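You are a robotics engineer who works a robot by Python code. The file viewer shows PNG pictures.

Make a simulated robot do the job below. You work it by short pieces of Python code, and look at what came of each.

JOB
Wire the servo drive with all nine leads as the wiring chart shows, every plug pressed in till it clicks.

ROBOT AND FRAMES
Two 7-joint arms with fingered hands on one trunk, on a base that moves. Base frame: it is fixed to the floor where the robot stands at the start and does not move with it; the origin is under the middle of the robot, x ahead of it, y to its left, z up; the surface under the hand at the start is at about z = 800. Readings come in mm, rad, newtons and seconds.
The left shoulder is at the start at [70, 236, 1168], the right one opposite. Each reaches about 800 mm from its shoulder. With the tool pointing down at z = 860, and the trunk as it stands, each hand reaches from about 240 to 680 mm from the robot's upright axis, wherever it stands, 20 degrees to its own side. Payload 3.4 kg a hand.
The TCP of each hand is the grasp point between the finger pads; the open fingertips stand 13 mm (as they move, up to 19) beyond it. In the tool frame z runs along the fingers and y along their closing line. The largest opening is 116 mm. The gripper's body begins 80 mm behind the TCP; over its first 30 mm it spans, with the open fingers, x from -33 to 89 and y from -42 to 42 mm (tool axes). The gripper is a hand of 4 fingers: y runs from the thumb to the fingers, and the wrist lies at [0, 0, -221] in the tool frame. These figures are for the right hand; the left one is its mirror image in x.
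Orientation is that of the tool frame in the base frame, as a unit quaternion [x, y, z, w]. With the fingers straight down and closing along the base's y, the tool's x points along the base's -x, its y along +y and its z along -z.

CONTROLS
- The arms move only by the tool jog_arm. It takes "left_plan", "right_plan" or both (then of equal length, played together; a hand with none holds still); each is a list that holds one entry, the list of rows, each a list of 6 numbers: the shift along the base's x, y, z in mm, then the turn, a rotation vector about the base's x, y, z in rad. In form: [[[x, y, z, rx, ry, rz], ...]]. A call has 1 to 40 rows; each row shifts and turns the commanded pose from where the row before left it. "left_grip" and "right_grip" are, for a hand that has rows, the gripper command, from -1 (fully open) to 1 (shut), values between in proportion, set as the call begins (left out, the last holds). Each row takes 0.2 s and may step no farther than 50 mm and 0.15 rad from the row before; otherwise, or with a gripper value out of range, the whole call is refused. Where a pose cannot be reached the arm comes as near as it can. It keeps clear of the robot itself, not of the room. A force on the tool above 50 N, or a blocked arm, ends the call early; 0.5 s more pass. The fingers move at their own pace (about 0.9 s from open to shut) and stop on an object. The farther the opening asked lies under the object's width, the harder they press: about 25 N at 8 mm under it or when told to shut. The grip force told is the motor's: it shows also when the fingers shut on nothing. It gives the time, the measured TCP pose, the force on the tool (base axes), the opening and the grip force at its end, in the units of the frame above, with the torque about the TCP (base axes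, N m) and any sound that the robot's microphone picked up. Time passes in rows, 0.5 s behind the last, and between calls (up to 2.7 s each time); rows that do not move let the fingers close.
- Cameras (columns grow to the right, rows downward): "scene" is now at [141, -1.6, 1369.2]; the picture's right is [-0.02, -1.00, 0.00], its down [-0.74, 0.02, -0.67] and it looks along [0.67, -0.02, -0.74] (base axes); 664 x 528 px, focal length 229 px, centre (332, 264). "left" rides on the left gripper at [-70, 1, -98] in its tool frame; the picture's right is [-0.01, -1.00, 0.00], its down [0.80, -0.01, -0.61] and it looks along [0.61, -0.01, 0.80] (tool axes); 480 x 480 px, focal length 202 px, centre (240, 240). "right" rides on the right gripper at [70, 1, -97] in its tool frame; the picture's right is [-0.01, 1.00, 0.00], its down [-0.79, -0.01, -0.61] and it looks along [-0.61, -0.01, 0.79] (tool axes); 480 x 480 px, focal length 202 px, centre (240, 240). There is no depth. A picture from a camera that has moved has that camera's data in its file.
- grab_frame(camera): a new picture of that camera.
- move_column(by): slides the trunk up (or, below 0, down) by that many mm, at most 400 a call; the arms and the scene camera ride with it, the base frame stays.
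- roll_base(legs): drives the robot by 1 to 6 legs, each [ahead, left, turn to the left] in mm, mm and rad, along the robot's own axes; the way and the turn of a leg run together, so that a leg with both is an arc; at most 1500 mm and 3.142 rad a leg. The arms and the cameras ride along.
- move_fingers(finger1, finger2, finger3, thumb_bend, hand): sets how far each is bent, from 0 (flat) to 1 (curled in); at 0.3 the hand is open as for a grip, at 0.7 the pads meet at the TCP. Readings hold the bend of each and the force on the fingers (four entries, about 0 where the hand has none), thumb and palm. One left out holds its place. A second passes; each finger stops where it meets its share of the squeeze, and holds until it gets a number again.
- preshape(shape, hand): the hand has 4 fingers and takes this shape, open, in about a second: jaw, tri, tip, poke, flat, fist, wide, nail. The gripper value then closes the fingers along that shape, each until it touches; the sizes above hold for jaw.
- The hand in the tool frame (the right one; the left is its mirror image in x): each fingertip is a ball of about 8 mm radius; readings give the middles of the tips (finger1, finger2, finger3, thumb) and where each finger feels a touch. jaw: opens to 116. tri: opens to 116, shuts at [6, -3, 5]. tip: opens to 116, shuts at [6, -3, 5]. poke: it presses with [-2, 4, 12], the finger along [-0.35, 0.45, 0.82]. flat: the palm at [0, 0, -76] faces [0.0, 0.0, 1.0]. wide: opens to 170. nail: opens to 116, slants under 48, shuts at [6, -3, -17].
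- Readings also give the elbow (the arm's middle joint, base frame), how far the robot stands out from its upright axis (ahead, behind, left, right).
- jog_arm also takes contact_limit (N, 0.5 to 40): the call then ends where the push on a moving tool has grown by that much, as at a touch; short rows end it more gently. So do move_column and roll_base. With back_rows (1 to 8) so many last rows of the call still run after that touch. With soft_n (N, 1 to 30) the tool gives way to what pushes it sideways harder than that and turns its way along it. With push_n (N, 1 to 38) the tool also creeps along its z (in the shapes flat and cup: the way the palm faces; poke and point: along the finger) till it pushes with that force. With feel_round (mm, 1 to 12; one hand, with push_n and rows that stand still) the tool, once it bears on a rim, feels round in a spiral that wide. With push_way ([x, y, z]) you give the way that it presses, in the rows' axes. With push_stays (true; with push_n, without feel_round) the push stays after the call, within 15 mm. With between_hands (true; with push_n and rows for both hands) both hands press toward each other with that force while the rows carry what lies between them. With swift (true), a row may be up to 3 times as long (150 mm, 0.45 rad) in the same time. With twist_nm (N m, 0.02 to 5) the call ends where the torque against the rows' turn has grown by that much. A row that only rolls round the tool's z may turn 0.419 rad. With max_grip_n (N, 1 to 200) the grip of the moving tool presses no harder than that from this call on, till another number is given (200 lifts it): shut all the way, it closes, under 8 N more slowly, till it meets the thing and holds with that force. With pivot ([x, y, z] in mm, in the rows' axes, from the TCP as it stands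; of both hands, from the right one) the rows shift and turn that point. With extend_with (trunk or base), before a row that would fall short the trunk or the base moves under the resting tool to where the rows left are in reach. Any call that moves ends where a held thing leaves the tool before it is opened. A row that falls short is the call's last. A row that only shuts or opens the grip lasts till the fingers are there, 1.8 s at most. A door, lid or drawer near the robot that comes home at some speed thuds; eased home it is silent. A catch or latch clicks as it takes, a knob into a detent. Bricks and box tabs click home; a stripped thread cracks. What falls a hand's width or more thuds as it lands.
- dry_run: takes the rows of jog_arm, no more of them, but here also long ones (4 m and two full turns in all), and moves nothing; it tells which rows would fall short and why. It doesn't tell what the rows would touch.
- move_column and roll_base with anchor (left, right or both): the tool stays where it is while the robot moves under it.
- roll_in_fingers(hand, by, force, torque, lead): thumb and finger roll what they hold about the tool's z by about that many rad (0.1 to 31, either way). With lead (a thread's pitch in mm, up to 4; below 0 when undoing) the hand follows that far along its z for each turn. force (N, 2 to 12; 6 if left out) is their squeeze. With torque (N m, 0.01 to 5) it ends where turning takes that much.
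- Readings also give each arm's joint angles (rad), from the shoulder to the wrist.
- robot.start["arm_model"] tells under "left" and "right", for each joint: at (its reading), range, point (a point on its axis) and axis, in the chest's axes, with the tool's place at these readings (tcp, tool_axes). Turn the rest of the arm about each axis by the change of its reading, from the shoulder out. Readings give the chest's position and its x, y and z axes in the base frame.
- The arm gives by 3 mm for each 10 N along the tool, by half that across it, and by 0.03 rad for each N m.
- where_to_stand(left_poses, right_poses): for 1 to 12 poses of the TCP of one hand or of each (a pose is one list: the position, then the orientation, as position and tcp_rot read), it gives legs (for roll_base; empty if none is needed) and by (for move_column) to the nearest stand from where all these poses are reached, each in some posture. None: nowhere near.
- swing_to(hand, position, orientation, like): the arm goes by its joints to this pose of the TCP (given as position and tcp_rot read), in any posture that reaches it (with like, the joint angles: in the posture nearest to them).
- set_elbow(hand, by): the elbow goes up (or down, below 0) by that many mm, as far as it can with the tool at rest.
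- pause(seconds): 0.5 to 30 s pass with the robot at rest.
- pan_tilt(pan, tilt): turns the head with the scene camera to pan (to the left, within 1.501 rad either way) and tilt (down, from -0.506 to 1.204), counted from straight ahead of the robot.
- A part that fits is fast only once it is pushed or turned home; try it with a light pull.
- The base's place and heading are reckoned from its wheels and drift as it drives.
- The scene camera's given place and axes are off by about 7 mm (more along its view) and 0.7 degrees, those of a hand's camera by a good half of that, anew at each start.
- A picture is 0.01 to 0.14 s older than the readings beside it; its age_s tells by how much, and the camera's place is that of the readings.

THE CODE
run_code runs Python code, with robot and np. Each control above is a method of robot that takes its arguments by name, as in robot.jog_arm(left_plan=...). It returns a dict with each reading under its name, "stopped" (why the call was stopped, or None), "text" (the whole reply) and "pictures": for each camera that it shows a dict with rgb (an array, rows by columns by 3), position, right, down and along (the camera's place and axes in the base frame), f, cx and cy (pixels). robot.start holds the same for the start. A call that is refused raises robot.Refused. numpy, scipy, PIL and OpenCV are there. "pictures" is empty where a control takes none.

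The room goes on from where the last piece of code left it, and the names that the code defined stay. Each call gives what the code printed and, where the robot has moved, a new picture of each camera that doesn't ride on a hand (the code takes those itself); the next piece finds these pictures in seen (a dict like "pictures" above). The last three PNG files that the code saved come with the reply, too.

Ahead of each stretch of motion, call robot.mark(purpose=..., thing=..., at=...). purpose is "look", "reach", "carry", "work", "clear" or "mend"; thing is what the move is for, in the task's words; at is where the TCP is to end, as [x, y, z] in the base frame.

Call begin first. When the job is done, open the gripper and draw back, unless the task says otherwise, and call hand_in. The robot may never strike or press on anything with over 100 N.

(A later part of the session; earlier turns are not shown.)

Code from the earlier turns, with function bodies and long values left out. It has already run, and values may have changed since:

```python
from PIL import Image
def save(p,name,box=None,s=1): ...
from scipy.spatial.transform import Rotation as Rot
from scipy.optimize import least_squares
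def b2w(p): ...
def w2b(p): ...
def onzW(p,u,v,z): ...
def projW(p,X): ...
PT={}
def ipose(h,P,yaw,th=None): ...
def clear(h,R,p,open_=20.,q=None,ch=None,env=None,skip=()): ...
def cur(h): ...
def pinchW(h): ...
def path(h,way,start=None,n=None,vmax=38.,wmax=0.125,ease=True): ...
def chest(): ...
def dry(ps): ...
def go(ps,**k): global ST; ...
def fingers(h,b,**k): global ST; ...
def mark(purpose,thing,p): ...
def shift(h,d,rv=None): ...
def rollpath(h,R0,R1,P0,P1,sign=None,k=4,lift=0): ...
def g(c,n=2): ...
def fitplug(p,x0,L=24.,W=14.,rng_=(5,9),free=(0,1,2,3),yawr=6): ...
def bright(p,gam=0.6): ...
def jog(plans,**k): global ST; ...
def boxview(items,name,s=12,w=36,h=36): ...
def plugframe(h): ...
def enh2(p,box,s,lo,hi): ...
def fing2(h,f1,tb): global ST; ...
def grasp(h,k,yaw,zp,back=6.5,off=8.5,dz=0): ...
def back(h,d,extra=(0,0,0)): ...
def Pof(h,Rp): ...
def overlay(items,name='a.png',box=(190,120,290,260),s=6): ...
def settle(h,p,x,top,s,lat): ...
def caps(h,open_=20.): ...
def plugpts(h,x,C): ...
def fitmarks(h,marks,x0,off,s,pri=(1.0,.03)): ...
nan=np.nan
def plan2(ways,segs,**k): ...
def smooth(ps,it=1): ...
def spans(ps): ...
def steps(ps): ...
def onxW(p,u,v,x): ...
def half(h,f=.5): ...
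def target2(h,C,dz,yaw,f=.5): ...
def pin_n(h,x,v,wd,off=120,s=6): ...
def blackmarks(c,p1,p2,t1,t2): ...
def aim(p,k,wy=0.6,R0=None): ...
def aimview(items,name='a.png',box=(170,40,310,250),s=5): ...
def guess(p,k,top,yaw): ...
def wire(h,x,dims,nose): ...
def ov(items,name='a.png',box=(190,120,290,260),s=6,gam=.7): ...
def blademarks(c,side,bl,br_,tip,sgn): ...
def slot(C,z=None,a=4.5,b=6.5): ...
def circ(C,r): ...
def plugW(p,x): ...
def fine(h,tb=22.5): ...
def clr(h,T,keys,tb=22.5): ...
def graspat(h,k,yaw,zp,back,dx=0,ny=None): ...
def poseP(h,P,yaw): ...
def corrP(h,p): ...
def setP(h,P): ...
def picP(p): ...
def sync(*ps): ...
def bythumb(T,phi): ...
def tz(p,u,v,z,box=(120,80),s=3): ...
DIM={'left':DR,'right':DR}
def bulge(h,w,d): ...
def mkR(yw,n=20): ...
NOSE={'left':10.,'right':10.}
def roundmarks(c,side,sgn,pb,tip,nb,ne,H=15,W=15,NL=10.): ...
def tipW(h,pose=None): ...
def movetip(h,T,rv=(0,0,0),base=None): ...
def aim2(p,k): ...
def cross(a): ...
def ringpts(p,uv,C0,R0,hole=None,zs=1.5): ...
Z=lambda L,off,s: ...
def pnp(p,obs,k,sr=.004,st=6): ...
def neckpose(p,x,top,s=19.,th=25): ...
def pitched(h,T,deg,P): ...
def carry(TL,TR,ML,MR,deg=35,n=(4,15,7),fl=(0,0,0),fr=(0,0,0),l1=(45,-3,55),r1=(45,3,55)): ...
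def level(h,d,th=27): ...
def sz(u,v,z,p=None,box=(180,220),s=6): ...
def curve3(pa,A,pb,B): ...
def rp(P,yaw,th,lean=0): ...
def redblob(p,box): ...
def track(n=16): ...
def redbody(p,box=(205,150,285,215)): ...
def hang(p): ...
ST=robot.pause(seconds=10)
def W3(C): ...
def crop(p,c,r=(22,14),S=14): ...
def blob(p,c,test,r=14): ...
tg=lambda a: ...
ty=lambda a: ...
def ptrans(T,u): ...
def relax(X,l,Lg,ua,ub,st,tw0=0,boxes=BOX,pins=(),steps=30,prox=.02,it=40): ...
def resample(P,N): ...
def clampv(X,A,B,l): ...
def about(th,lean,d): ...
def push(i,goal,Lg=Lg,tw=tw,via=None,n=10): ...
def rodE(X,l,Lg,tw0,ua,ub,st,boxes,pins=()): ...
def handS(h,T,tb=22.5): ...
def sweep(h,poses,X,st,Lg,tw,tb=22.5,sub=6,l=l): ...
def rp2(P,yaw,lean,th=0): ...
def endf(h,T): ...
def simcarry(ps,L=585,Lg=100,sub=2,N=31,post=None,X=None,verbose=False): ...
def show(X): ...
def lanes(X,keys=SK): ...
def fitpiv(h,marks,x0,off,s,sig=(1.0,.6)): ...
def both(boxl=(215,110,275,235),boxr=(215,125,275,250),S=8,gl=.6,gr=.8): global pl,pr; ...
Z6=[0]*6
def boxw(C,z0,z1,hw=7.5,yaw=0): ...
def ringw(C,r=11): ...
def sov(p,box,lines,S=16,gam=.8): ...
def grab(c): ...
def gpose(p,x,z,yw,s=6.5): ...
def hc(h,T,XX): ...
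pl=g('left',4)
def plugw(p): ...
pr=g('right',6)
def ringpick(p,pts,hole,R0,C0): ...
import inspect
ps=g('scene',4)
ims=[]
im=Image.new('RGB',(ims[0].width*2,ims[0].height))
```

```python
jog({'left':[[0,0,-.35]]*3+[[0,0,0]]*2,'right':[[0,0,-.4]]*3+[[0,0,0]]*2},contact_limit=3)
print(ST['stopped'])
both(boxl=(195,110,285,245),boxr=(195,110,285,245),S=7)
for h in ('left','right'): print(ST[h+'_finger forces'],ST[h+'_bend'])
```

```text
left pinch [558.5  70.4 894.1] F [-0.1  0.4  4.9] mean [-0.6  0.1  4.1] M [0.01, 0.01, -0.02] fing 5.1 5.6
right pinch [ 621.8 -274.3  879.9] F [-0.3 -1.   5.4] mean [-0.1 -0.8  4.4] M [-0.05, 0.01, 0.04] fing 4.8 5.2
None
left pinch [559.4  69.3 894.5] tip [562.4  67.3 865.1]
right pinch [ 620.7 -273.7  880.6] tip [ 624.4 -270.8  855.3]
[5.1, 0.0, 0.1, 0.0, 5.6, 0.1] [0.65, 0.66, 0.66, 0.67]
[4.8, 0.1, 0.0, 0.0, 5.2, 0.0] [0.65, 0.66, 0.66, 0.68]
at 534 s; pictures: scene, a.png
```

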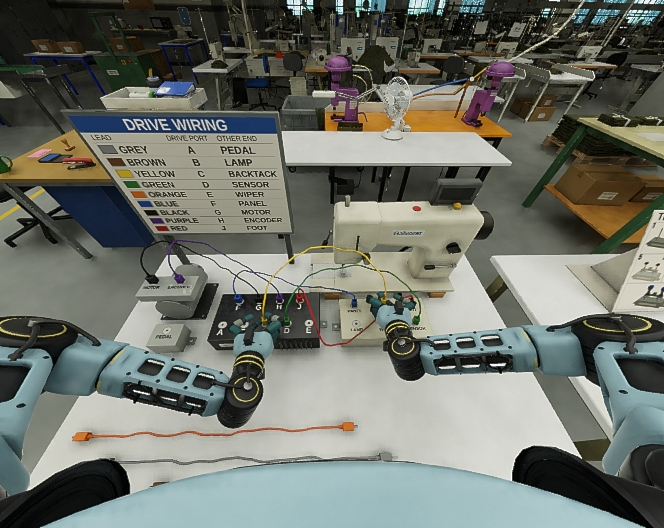

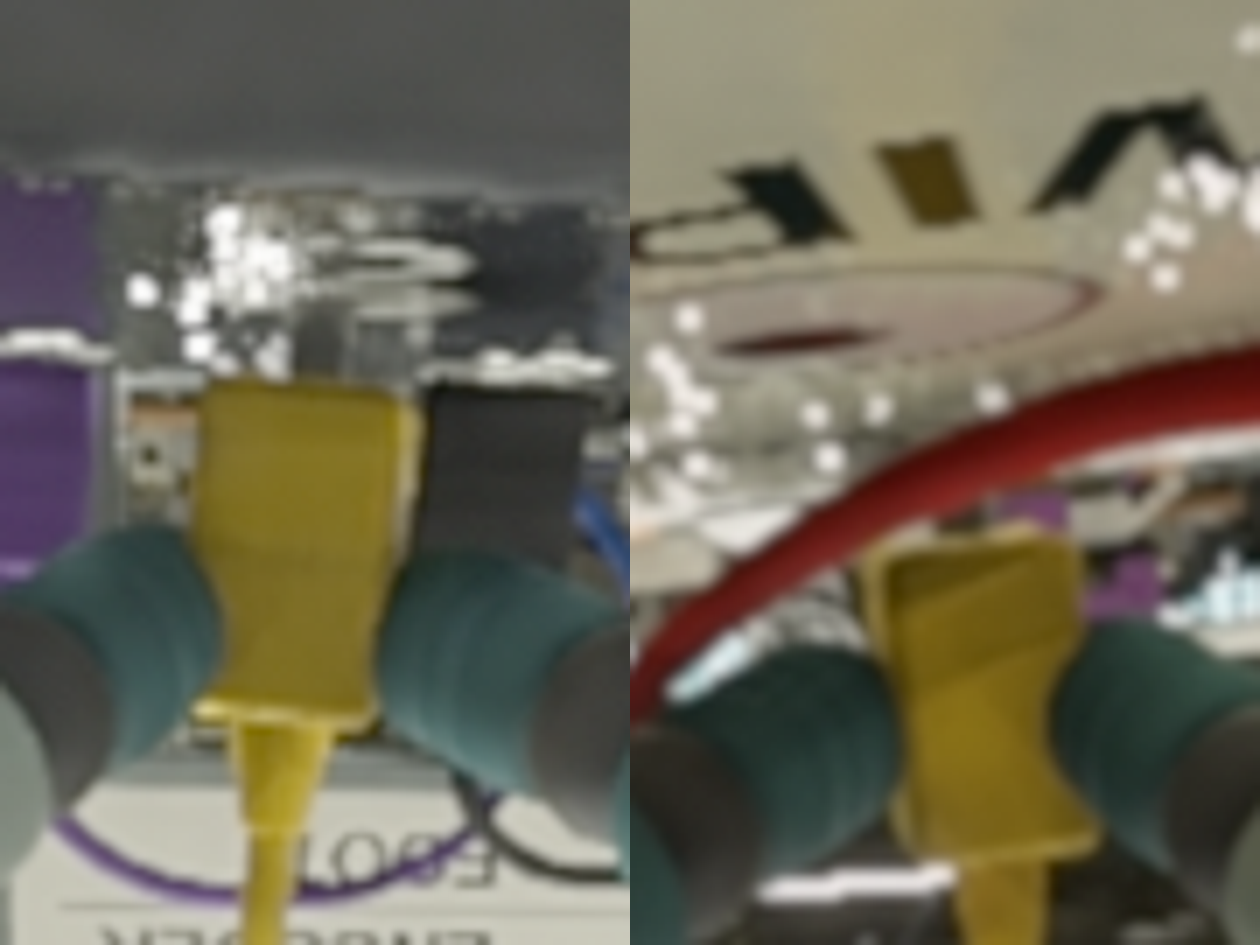

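```python
fingers('right',0.61); fingers('left',0.61)
both(boxl=(185,110,295,255),boxr=(185,120,295,265),S=6)
```

```text
right bend [0.61, 0.66, 0.66, 0.61] forces [0.0, 0.1, 0.1, 0.0, 0.0, 0.0] tips [19.1, 22.2, 5.2] [18.5, -20.9, 5.8] open 27.9 grip 0.1
left bend [0.61, 0.66, 0.66, 0.6] forces [0.0, 0.0, 0.0, 0.1, 0.0, 0.0] tips [-18.4, 20.2, 4.7] [-18.3, -20.6, 3.5] open 27.5 grip 0.1
left pinch [559.7  69.7 892.5] tip [562.6  67.7 863. ]
right pinch [ 621.7 -275.6  878.6] tip [ 625.3 -272.8  853.2]
at 536 s; pictures: scene, a.png
```

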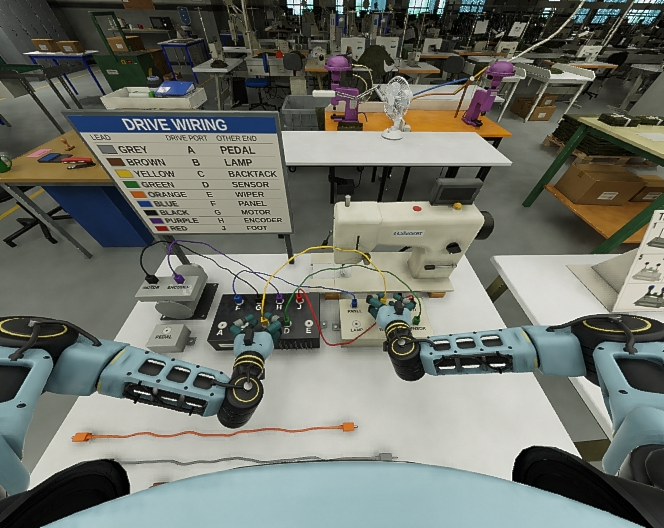

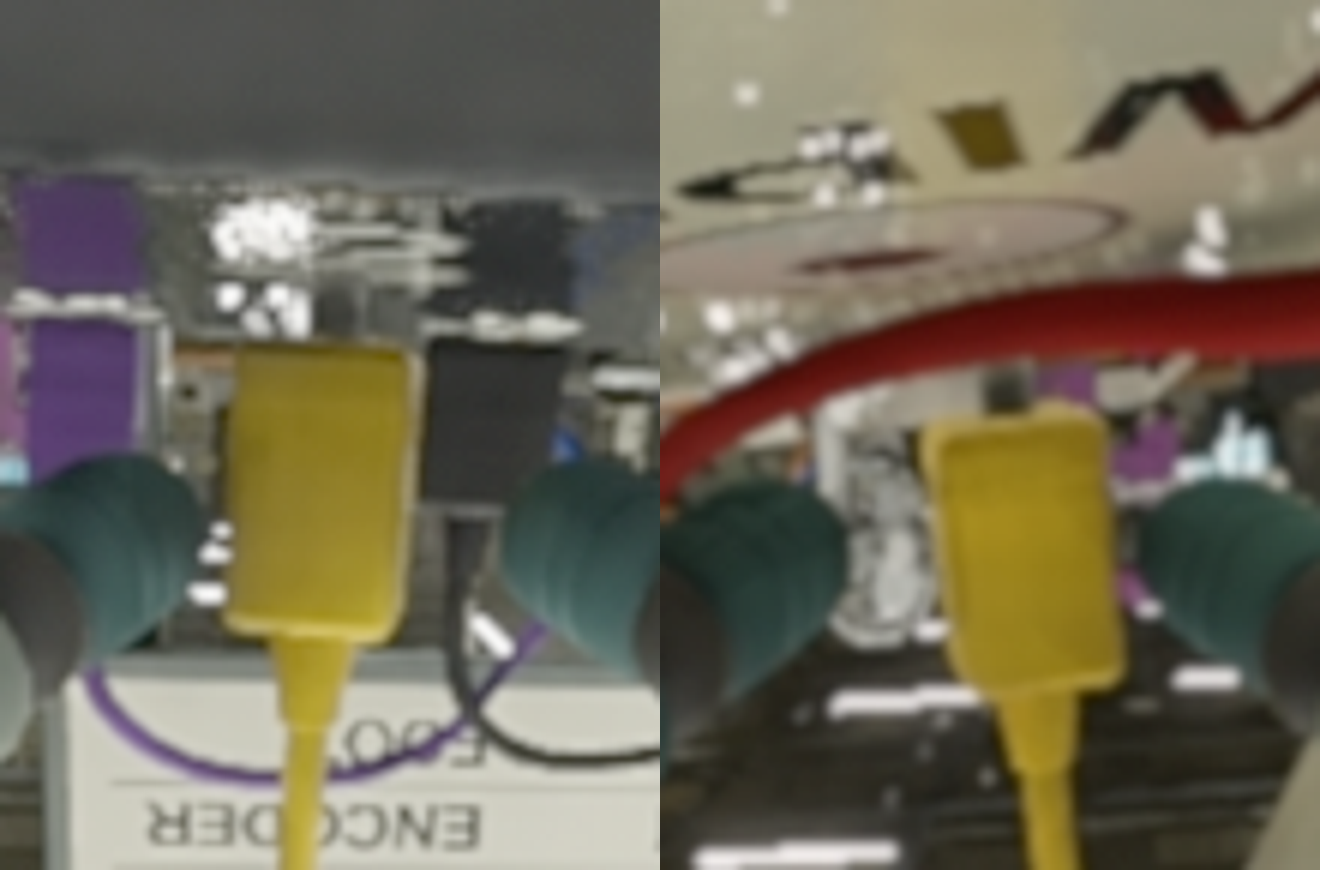

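```python
sync(pl,pr)
TL=level('left',[3.5,-3.2,912.5-pinchW('left')[2]],25); TR=level('right',[4.5,3.8,902.5-pinchW('right')[2]],25)
print(Pof('left',TL),Pof('right',TR))
```

```text
[562.9  66.9 912.5] [ 626.2 -271.6  902.5]
at 536 s; pictures: none, as the robot has not moved
```

```python
mark('reach','shoulders of the yellow plugs',Pof('right',TR))
go({'left':path('left',[TL],n=4),'right':path('right',[TR],n=4)})
both(boxl=(185,100,295,245),boxr=(185,100,295,245),S=6)
ps=g('scene',4)
ims=[]
for h,k in (('left','C'),('right','BACKTACK')):
    u,v=projW(ps,PT[k]); box=(int(u)-22,int(v)-26,int(u)+22,int(v)+18)
    ims.append(sov(ps,box,[],S=16))
im=Image.new('RGB',(ims[0].width*2,ims[0].height)); im.paste(ims[0],(0,0)); im.paste(ims[1],(ims[0].width,0)); im.save('b.png')
```

```text
left pinch [562.7  66.6 912.7] err [-0.1 -0.2  0.2] [-0.2  0.1 -0.1] F [-0.3  0.5 -0.1] q [1.17, 0.86, -2.12, 2.31, -0.35, -1.58, 0.43]
right pinch [ 627.1 -271.3  903.9] err [0.9 0.2 1.4] [ 0.  -0.  -0.1] F [-0.4 -0.1  0.1] q [1.14, 0.87, -1.96, 2.13, -0.28, -1.36, 0.36]
left pinch [563.4  67.3 912.1] tip [563.6  66.2 882.5]
right pinch [ 626.  -271.9  905.4] tip [ 629.  -271.4  879.8]
at 537 s; pictures: scene, a.png, b.png
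```

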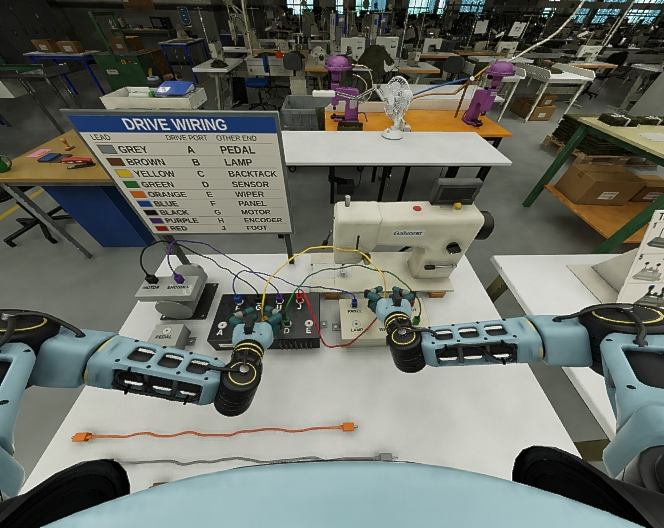

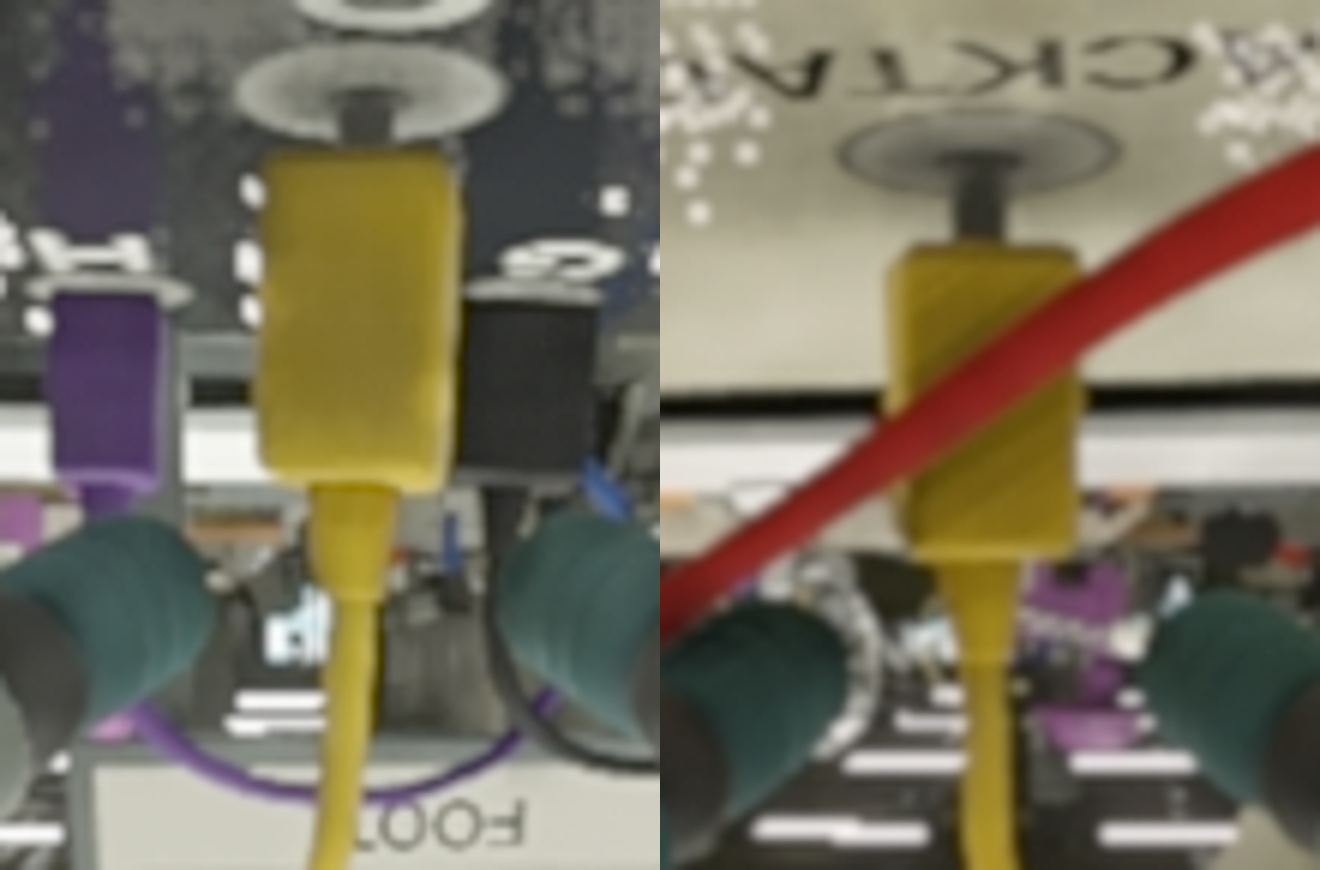

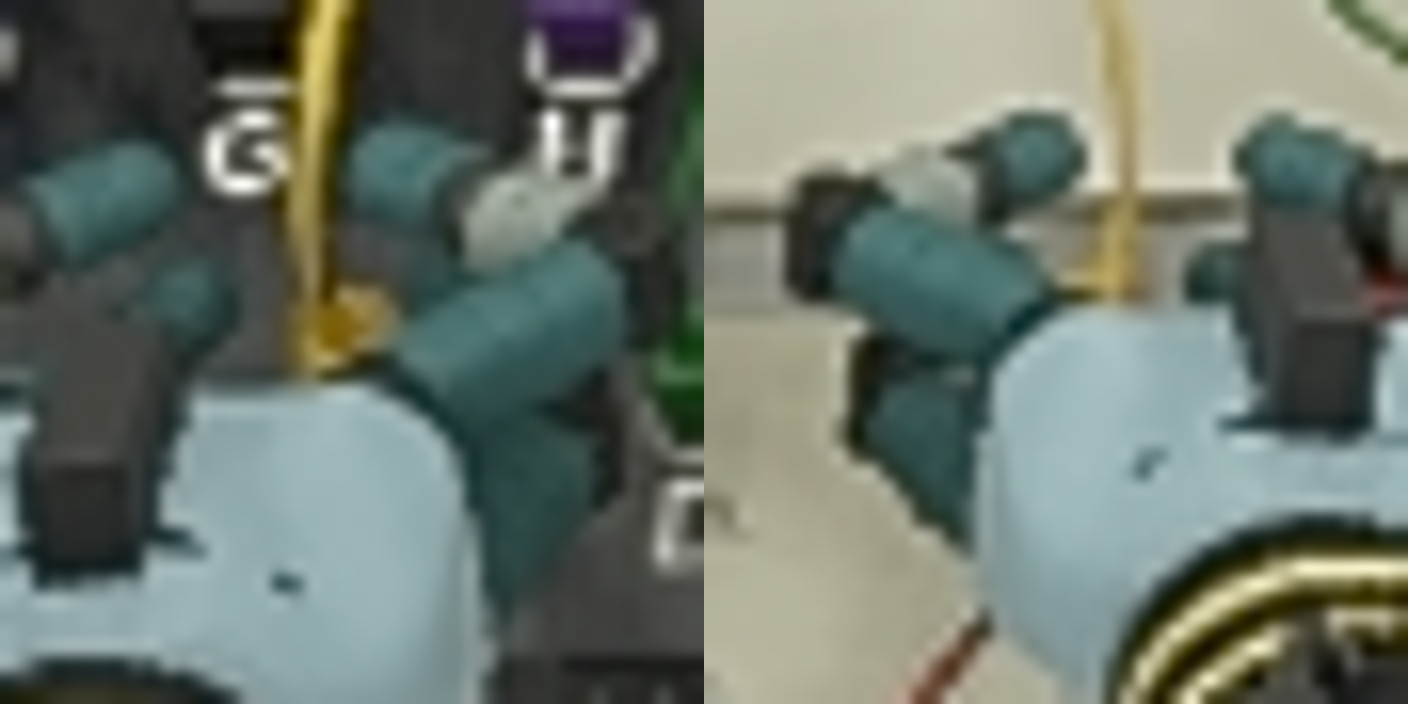

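```python
aim2(pl,'C'); aim2(pr,'BACKTACK'); sync(pl,pr)
```

```text
left C ring [565.6  68.3 869.2] r 11.36 by size [561.4  67.8 870.7] map [561.8  69.6 869.2] 
   tip [563.6  66.2 882.5] lean [-6.2  2.3] pinch [563.4  67.3 912.1] cam [448.8  56.6 910.3]
right BACKTACK ring [ 622.8 -267.   859. ] r 10.26 by size [ 633.  -267.1  855.6] map [ 624.3 -271.   859. ] 
   tip [ 629.  -271.4  879.8] lean [-8.1 -4.9] pinch [ 626.  -271.9  905.4] cam [ 511.  -264.9  895.8]
at 537 s; pictures: none, as the robot has not moved
```

```python
im=Image.new('RGB',(1280,960))
im.paste(Image.fromarray(bright(pl,.7)['rgb']).crop((210,95,274,191)).resize((640,960),Image.BICUBIC),(0,0))
im.paste(Image.fromarray(bright(pr,1)['rgb']).crop((206,108,270,204)).resize((640,960),Image.BICUBIC),(640,0)); im.save('a.png')
save(bright(pr,.8),'d.png',s=2)
```

```text
at 537 s; pictures: a.png, d.png
```

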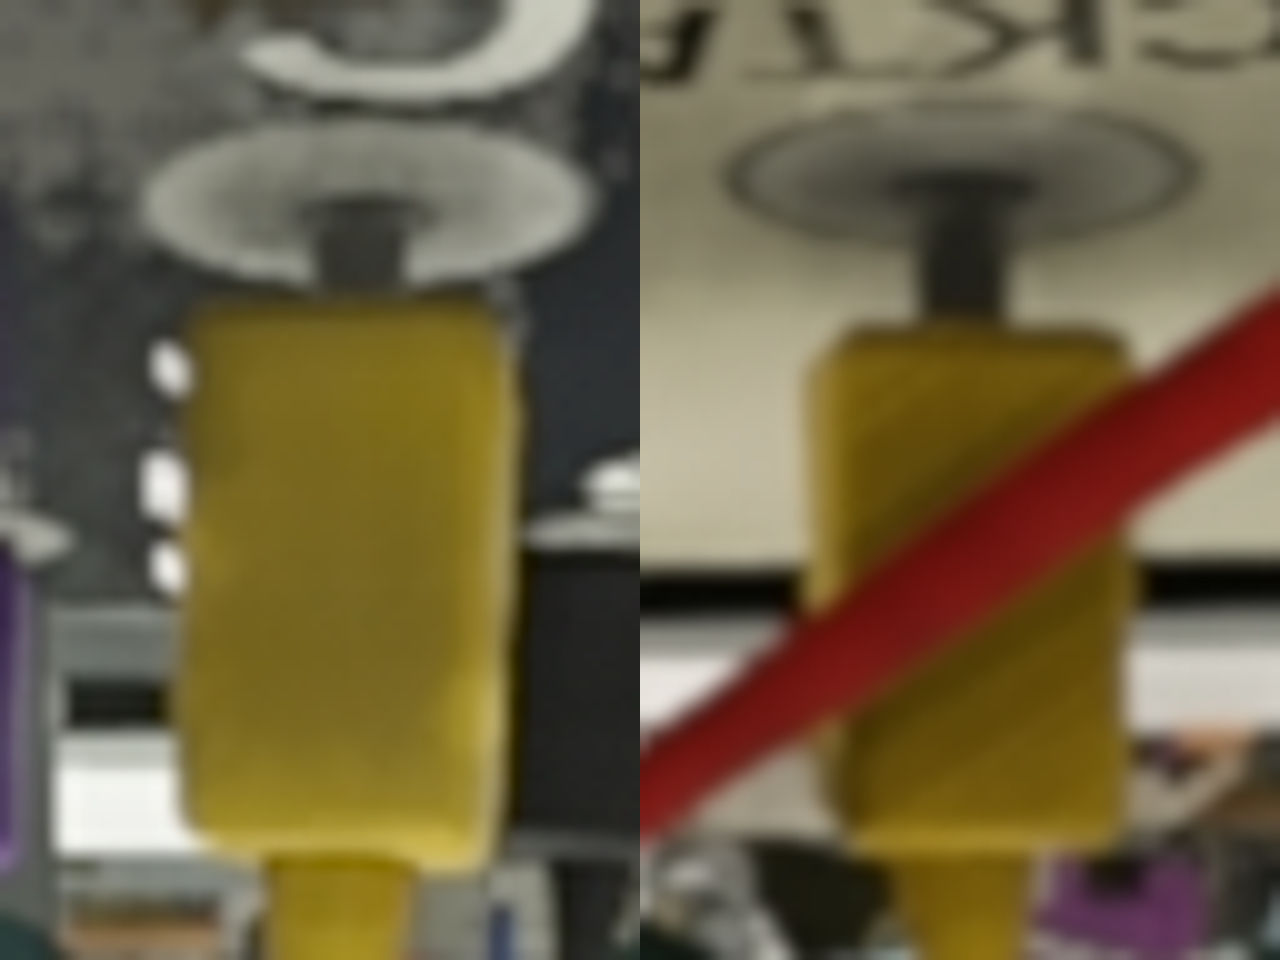

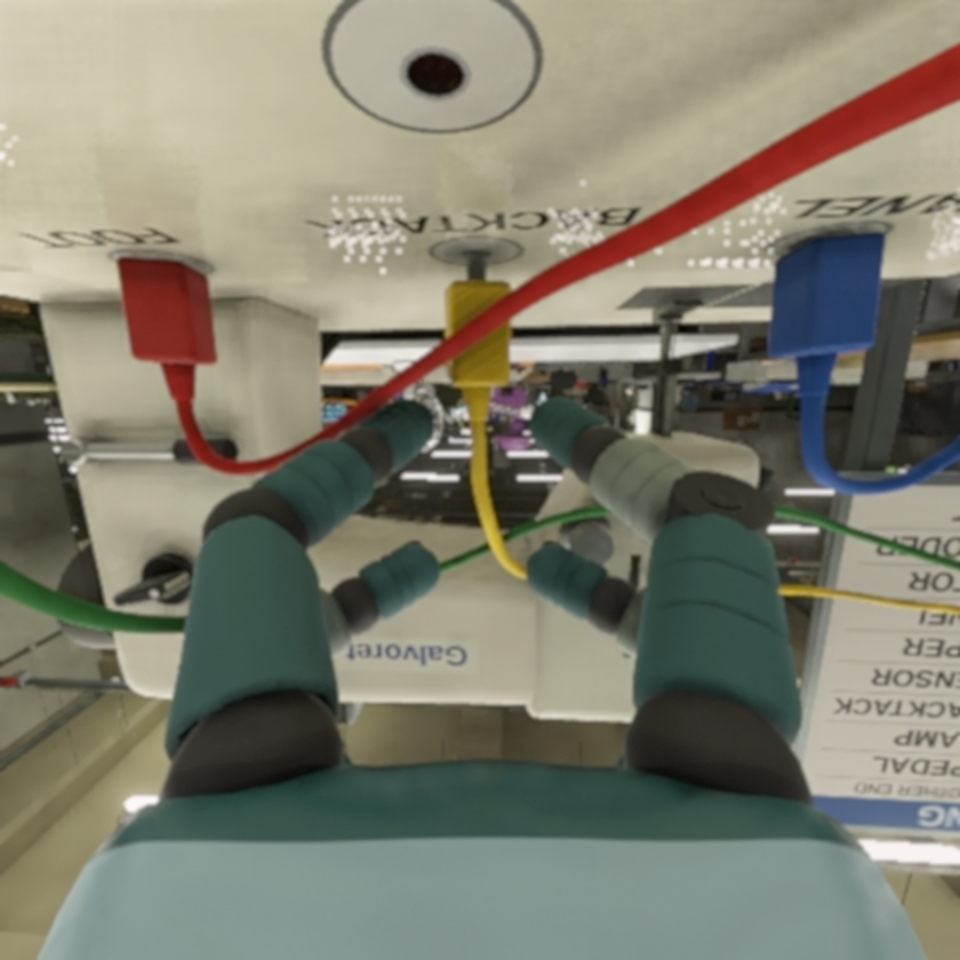

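```python
off=(206-64,108)
Cr=ringpick(pr,Z([(728,178),(1200,172),(965,100),(850,238),(1080,236),(800,125),(1130,120)],off,10),np.array(Z([(965,186)],off,10)[0]),11.2,PT['BACKTACK'])
print(onzW(pr,*Z([(965,186)],off,10)[0],860), onzW(pr,218,37,860), PT['WIPER'],PT['BACKTACK'])
obs={'WIPER':(218,37),'BACKTACK':Z([(965,186)],off,10)[0]}
Cb=pnp(pr,obs,'BACKTACK')
def fitstand(p,C,pts,off,s,yaw0,L=25.4,hw=7.5,x0=None):
    """plug standing in socket C: gap, lean x,y (top toward +x,+y), yaw; pts: list of (local xyz, uv); local: x toward camera(-), y, z up from face"""
    Lc=np.array([a for a,b in pts],float); U=np.array([b for a,b in pts],float)/s+off
    def W(x,Lc):
        R=Rot.from_rotvec([-x[2],x[1],0]).as_matrix()@Rot.from_rotvec([0,0,x[3]]).as_matrix()
        return C+(Lc+[0,0,x[0]])@R.T
    def f(x):
        e=projW(p,W(x,Lc))-U; e[np.isnan(e)]=0; return np.r_[e.ravel()/.5,x[1]/.15,x[2]/.15]
    r_=least_squares(f,[6,0,0,np.radians(yaw0)]); x=r_.x; cov=np.linalg.inv(r_.jac.T@r_.jac)
    print('gap %.1f lean x %.1f y %.1f yaw %.1f'%(x[0],*np.degrees(x[1:])),'sd',np.sqrt(np.diag(cov))*[1,57,57,57],'res',(r_.fun[:-2]*.5).round(1).tolist())
    top=W(x,np.array([[0,0,L]]))[0]; print('shoulder',top,'pinch',picP(p),'offset',top-picP(p)); return x,top
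pts=[((-7.5,-7,0),(838,335)),((-7.5,7,0),(1128,335)),((-7.5,-7,25.4),(848,855)),((-7.5,7,25.4),(1126,855)),((7,-7.3,10),(805,nan)),((0,0,-3),(962,nan)),((0,0,27),(967,nan))]
for C in (Cr,Cb): fitstand(pr,C,pts,off,10,-15)
```

```text
ring [ 618.5 -271.9  862.7] res [ 0.5  0.4  0.3  0.7  0.6  0.3  0.2 -0.1 -0.3]
[ 627.5 -272.4  860. ] [ 565.9 -272.9  860. ] [ 564.5 -271.4  859. ] [ 624.3 -271.   859. ]
right shift [-0.2 -1.3  2. ] [-0. -0.  0.] sd [1.2 0.4 0.9] res [ 0.1 -0.  -0.1 -0. ] -> BACKTACK [ 624.2 -272.2  861. ] offset [ -4.8  -0.8 -18.7]
gap 5.8 lean x 18.7 y -2.1 yaw -12.4 sd [0.1 1.3 0.3 1.1] res [0.2, -0.2, 0.6, -0.5, 0.6, 1.0, -1.3, -0.2, 0.9, 0.0, 0.2, 0.0, -0.3, 0.0]
shoulder [ 628.5 -273.   892.3] pinch [ 626.  -271.9  905.4] offset [  2.5  -1.1 -13.2]
gap 7.8 lean x 5.6 y -1.2 yaw -13.0 sd [0.3 2.4 0.3 1.1] res [0.8, -0.9, 0.0, -0.1, 0.6, 0.7, -1.0, 0.4, 1.2, 0.0, 0.2, 0.0, -0.3, 0.0]
shoulder [ 627.4 -272.9  894. ] pinch [ 626.  -271.9  905.4] offset [  1.4  -1.  -11.4]
at 537 s; pictures: none, as the robot has not moved
```

```python
ptsl=[((-7.5,-7,0),(190,305)),((-7.5,7,0),(500,305)),((-7.5,-7,25.4),(183,848)),((-7.5,7,25.4),(485,868)),((0,0,-3),(360,nan)),((0,0,27),(340,nan))]
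fitstand(pl,np.array([563.5,68,870]),ptsl,(210,95),10,10)
yw=np.degrees(np.arctan2(cur('right')[0][1,2],cur('right')[0][0,2])); print(yw)
jog({'right':[[1.1,-.6,-1.2]]*2})
fingers('right',0.688); fingers('left',0.688)
both(boxl=(185,100,295,245),boxr=(185,100,295,245),S=6)
```

```text
gap 8.2 lean x -6.6 y -2.3 yaw 9.0 sd [0.6 2.8 0.4 1.1] res [1.6, 0.7, -0.5, 0.6, 0.7, 0.0, -1.2, -1.5, 0.0, 0.0, -0.1, 0.0]
shoulder [559.6  66.6 903.3] pinch [563.4  67.3 912.1] offset [-3.8 -0.7 -8.8]
-3.4680026449220116
right pinch [ 629.8 -272.3  902.2] F [ 0.1  0.8 -0.4] mean [0. 0. 0.] M [0.01, 0.01, 0.02] fing 0.0 0.0
right bend [0.67, 0.66, 0.66, 0.68] forces [0.1, 0.0, 0.1, 0.1, 0.0, 0.0] tips [19.6, 11.6, 4.8] [18.8, -11.5, 4.4] open 7.7 grip 0.0
left bend [0.68, 0.66, 0.66, 0.68] forces [0.1, 0.1, 0.0, 0.0, 0.1, 0.0] tips [-18.4, 11.4, 4.8] [-18.8, -11.2, 5.4] open 7.6 grip 0.2
left pinch [563.5  67.3 912. ] tip [563.7  66.2 882.4]
right pinch [ 629.5 -272.1  901.2] tip [ 632.4 -271.6  875.5]
at 540 s; pictures: scene, a.png
```

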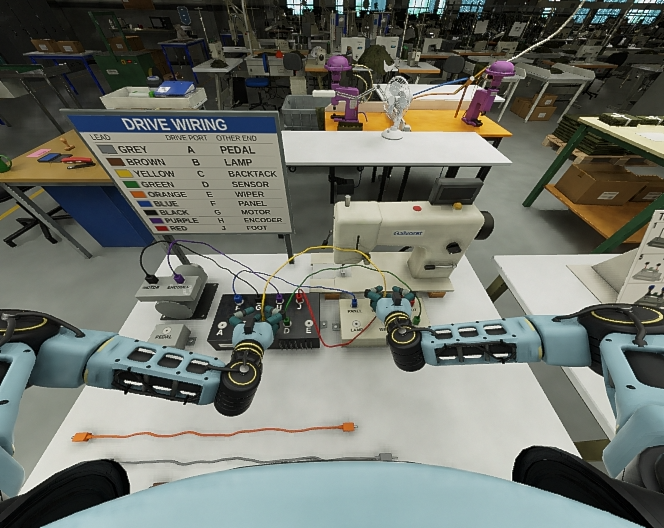

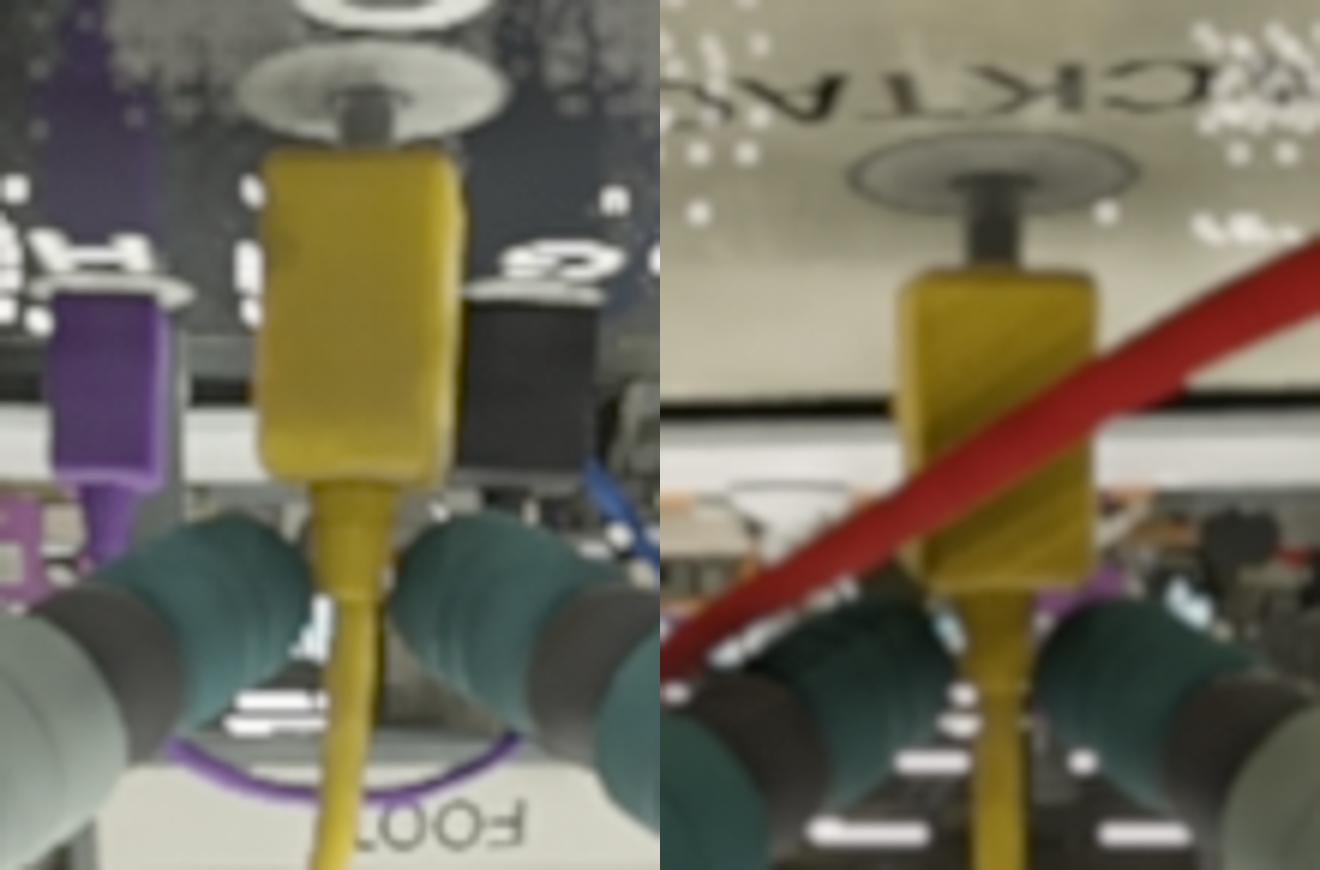

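```python
mark('work','yellow plug into BACKTACK',[625,-272,890])
jog({'right':[[-1.2,0,-3],[-1.3,0,-3],[-1,0,-2],[-.7,0,-2]]+[[0,0,-2]]*4},contact_limit=24); print(ST['stopped'])
mark('work','yellow plug into C',[563,67,900])
jog({'left':[[-.6,0,-3],[0,0,-3]]+[[0,0,-2]]*6},contact_limit=24); print(ST['stopped'])
both(boxl=(185,100,295,245),boxr=(185,100,295,245),S=6)
```

```text
right pinch [ 626.  -271.9  886.6] F [-0.8 -1.  12.3] mean [0. 0. 0.] M [-0.11, 0.05, -0.04] fing 3.8 11.1
  > heard: snap
None
left pinch [560.8  68.5 899.7] F [ 2.3  2.3 11.4] mean [0. 0. 0.] M [0.05, -0.0, -0.05] fing 4.1 7.5
  > heard: snap
None
left pinch [563.8  67.2 899.4] tip [564.2  66.1 869.8]
right pinch [ 625.2 -273.9  889.9] tip [ 628.3 -273.6  864.3]
at 544 s; pictures: scene, a.png
```

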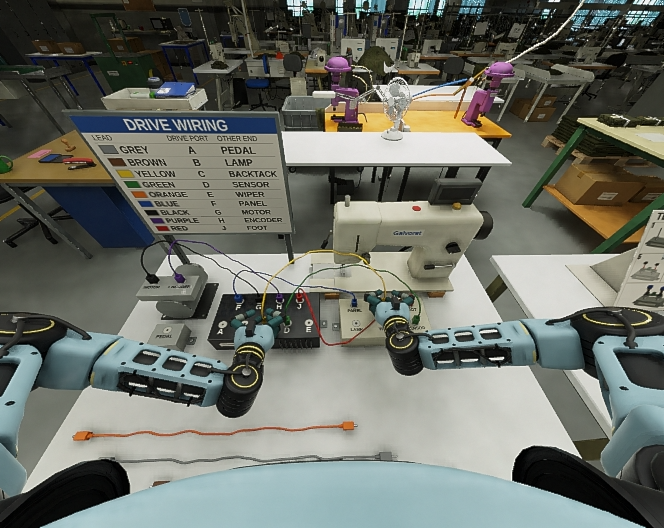

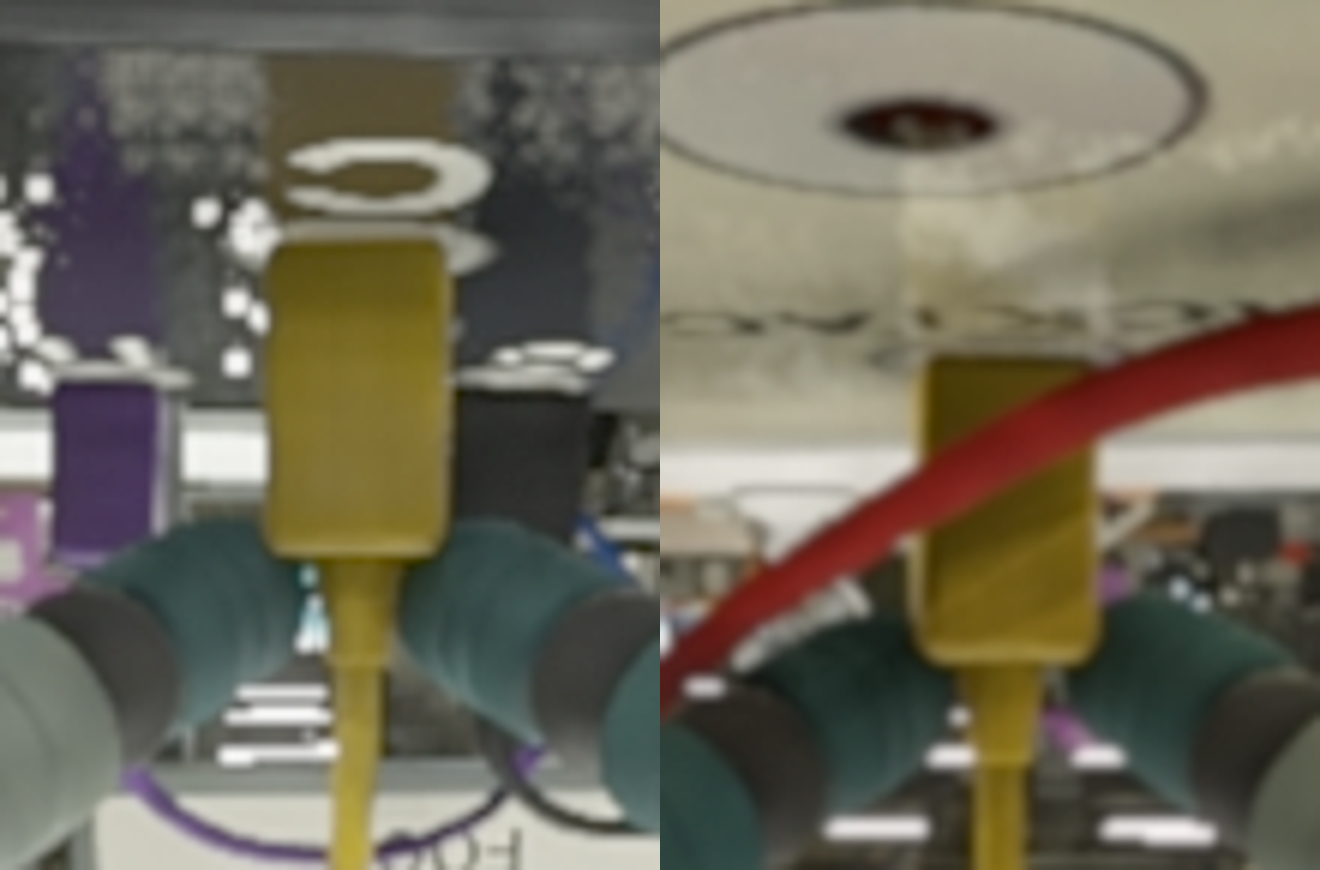

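```python
mark('clear','yellow lead',pinchW('right'))
fingers('right',0.6); fingers('left',0.6)
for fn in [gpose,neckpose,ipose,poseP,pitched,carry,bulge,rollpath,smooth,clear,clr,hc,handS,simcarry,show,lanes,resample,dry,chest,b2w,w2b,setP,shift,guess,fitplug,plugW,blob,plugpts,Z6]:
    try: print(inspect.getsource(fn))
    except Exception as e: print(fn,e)
```

```text
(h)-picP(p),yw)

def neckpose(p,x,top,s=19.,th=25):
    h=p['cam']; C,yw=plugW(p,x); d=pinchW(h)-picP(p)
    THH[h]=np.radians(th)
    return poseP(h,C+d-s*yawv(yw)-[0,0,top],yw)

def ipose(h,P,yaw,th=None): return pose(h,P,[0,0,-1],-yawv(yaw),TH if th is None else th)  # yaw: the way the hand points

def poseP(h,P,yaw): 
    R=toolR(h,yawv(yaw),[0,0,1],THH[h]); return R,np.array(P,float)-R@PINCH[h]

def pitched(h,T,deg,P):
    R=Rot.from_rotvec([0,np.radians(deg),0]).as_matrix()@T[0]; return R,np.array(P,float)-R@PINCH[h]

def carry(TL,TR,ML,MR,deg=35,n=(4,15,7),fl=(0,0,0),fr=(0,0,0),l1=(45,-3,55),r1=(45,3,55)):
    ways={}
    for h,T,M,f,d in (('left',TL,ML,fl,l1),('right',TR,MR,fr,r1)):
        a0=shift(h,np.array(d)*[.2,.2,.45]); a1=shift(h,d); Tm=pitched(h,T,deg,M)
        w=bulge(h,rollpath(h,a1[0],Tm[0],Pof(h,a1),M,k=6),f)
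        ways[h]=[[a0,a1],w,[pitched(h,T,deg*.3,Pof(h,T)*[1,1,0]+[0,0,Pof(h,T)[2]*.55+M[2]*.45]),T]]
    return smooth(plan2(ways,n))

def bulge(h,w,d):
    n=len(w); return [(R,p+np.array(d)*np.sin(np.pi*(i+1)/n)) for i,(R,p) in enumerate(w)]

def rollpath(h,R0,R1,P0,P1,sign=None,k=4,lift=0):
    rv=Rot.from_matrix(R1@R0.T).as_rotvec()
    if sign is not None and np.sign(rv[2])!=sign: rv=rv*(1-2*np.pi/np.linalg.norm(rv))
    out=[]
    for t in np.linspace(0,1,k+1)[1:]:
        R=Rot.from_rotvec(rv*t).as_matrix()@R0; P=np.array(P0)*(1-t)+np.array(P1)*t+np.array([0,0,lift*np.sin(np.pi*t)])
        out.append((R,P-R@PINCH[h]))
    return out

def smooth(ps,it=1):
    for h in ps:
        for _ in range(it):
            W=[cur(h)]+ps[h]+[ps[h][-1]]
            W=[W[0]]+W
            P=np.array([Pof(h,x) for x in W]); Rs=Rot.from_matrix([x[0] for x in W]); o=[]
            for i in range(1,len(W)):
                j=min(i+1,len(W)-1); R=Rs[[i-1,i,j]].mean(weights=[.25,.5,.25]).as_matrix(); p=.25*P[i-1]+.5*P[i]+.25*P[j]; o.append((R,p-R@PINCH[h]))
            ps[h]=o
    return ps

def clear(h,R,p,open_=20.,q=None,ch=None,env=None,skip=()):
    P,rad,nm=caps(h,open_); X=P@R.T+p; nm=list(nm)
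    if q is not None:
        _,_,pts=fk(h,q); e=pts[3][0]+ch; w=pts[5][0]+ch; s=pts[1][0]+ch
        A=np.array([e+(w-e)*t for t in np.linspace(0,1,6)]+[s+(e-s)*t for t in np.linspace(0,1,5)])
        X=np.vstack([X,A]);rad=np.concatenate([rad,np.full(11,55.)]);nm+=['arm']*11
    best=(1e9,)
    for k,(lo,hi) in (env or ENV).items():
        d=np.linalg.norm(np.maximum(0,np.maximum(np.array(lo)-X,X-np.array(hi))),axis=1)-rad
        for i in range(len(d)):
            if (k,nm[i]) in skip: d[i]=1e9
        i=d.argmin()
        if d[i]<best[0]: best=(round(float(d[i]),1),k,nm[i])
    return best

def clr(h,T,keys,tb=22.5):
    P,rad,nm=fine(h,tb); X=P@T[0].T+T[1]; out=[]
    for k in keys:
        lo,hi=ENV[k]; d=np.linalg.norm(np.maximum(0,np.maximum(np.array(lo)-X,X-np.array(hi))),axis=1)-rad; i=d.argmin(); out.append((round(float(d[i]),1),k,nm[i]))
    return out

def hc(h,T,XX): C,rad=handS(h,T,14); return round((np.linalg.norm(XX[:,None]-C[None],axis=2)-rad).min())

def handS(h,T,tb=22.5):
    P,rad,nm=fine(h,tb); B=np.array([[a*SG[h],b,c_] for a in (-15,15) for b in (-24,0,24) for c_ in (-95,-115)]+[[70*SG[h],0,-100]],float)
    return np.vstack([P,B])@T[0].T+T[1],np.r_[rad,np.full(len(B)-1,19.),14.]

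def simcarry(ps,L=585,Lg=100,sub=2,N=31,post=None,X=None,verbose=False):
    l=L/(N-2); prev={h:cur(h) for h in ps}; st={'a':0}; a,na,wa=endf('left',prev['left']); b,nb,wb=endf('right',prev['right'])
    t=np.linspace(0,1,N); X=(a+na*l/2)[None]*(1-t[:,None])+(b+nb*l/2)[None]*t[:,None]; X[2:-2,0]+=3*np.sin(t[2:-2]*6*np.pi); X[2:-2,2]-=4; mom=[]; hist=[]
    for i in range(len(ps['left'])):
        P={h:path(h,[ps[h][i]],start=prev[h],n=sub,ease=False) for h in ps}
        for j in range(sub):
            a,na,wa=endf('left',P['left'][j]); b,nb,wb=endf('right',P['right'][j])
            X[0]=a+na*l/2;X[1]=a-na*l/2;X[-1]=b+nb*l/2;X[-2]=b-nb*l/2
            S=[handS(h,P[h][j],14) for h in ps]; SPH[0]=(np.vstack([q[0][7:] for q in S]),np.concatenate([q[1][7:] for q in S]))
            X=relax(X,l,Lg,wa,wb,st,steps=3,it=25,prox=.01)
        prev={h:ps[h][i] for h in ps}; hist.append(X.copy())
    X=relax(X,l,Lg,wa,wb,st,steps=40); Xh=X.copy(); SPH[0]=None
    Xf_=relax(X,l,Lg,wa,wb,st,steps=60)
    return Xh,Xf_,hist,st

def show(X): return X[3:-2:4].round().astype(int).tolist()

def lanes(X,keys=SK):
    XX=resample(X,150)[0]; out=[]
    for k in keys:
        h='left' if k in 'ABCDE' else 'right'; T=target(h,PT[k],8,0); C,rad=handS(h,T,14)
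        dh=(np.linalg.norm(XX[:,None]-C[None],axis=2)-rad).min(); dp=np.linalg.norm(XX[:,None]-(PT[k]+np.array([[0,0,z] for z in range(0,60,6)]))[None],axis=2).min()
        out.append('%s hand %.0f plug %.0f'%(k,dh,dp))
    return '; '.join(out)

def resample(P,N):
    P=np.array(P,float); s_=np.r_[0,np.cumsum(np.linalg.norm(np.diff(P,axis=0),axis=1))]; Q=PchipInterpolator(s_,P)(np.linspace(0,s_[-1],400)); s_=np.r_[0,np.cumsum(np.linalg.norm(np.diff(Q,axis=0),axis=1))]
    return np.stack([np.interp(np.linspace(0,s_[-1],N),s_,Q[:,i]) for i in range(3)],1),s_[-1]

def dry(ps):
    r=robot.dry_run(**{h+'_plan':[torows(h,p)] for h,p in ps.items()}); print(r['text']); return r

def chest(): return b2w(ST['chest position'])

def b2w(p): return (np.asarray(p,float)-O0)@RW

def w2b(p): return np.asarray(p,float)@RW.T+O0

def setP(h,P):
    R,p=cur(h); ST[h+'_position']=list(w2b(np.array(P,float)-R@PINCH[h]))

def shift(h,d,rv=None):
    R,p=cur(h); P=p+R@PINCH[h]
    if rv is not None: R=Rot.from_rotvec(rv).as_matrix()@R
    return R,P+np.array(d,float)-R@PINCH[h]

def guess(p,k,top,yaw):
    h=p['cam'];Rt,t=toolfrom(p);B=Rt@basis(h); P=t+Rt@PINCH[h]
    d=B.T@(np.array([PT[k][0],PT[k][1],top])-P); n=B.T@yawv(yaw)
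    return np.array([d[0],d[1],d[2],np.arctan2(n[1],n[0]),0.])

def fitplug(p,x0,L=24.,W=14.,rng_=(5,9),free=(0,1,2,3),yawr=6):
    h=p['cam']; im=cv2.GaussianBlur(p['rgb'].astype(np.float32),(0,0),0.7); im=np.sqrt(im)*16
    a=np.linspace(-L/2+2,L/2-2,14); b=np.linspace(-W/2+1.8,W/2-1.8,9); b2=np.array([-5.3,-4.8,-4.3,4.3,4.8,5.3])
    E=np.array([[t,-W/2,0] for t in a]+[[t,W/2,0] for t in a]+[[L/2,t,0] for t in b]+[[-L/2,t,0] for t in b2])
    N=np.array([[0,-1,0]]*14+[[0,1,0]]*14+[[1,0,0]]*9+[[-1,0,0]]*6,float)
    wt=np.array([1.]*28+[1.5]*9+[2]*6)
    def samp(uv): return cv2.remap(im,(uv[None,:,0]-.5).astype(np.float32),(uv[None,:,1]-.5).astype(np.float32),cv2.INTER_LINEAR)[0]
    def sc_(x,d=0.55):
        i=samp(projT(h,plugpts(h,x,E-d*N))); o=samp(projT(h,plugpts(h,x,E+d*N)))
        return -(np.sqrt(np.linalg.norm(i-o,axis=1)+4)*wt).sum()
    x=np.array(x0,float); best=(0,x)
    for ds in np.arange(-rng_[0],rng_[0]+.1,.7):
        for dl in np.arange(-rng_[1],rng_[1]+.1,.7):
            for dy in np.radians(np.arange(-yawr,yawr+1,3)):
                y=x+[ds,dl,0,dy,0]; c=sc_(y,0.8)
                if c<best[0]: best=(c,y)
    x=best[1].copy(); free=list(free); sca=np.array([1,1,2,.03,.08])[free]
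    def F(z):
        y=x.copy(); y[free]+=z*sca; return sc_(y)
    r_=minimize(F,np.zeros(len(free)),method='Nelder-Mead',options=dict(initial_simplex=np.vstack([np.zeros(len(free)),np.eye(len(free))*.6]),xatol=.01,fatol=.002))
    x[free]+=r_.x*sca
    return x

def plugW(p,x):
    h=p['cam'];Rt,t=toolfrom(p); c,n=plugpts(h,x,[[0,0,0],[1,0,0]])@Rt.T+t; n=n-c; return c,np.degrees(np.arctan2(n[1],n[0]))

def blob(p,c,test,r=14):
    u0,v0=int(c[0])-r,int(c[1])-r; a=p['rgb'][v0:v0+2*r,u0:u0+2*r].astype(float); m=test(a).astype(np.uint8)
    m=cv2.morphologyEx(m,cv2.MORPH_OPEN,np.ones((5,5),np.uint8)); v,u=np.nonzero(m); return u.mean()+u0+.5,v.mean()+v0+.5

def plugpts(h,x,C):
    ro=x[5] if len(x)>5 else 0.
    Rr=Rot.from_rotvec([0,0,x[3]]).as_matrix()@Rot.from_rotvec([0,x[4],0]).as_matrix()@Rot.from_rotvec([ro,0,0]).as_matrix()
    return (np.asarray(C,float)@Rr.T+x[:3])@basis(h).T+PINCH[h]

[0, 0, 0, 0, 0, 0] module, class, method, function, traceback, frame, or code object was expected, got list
at 547 s; pictures: scene
```

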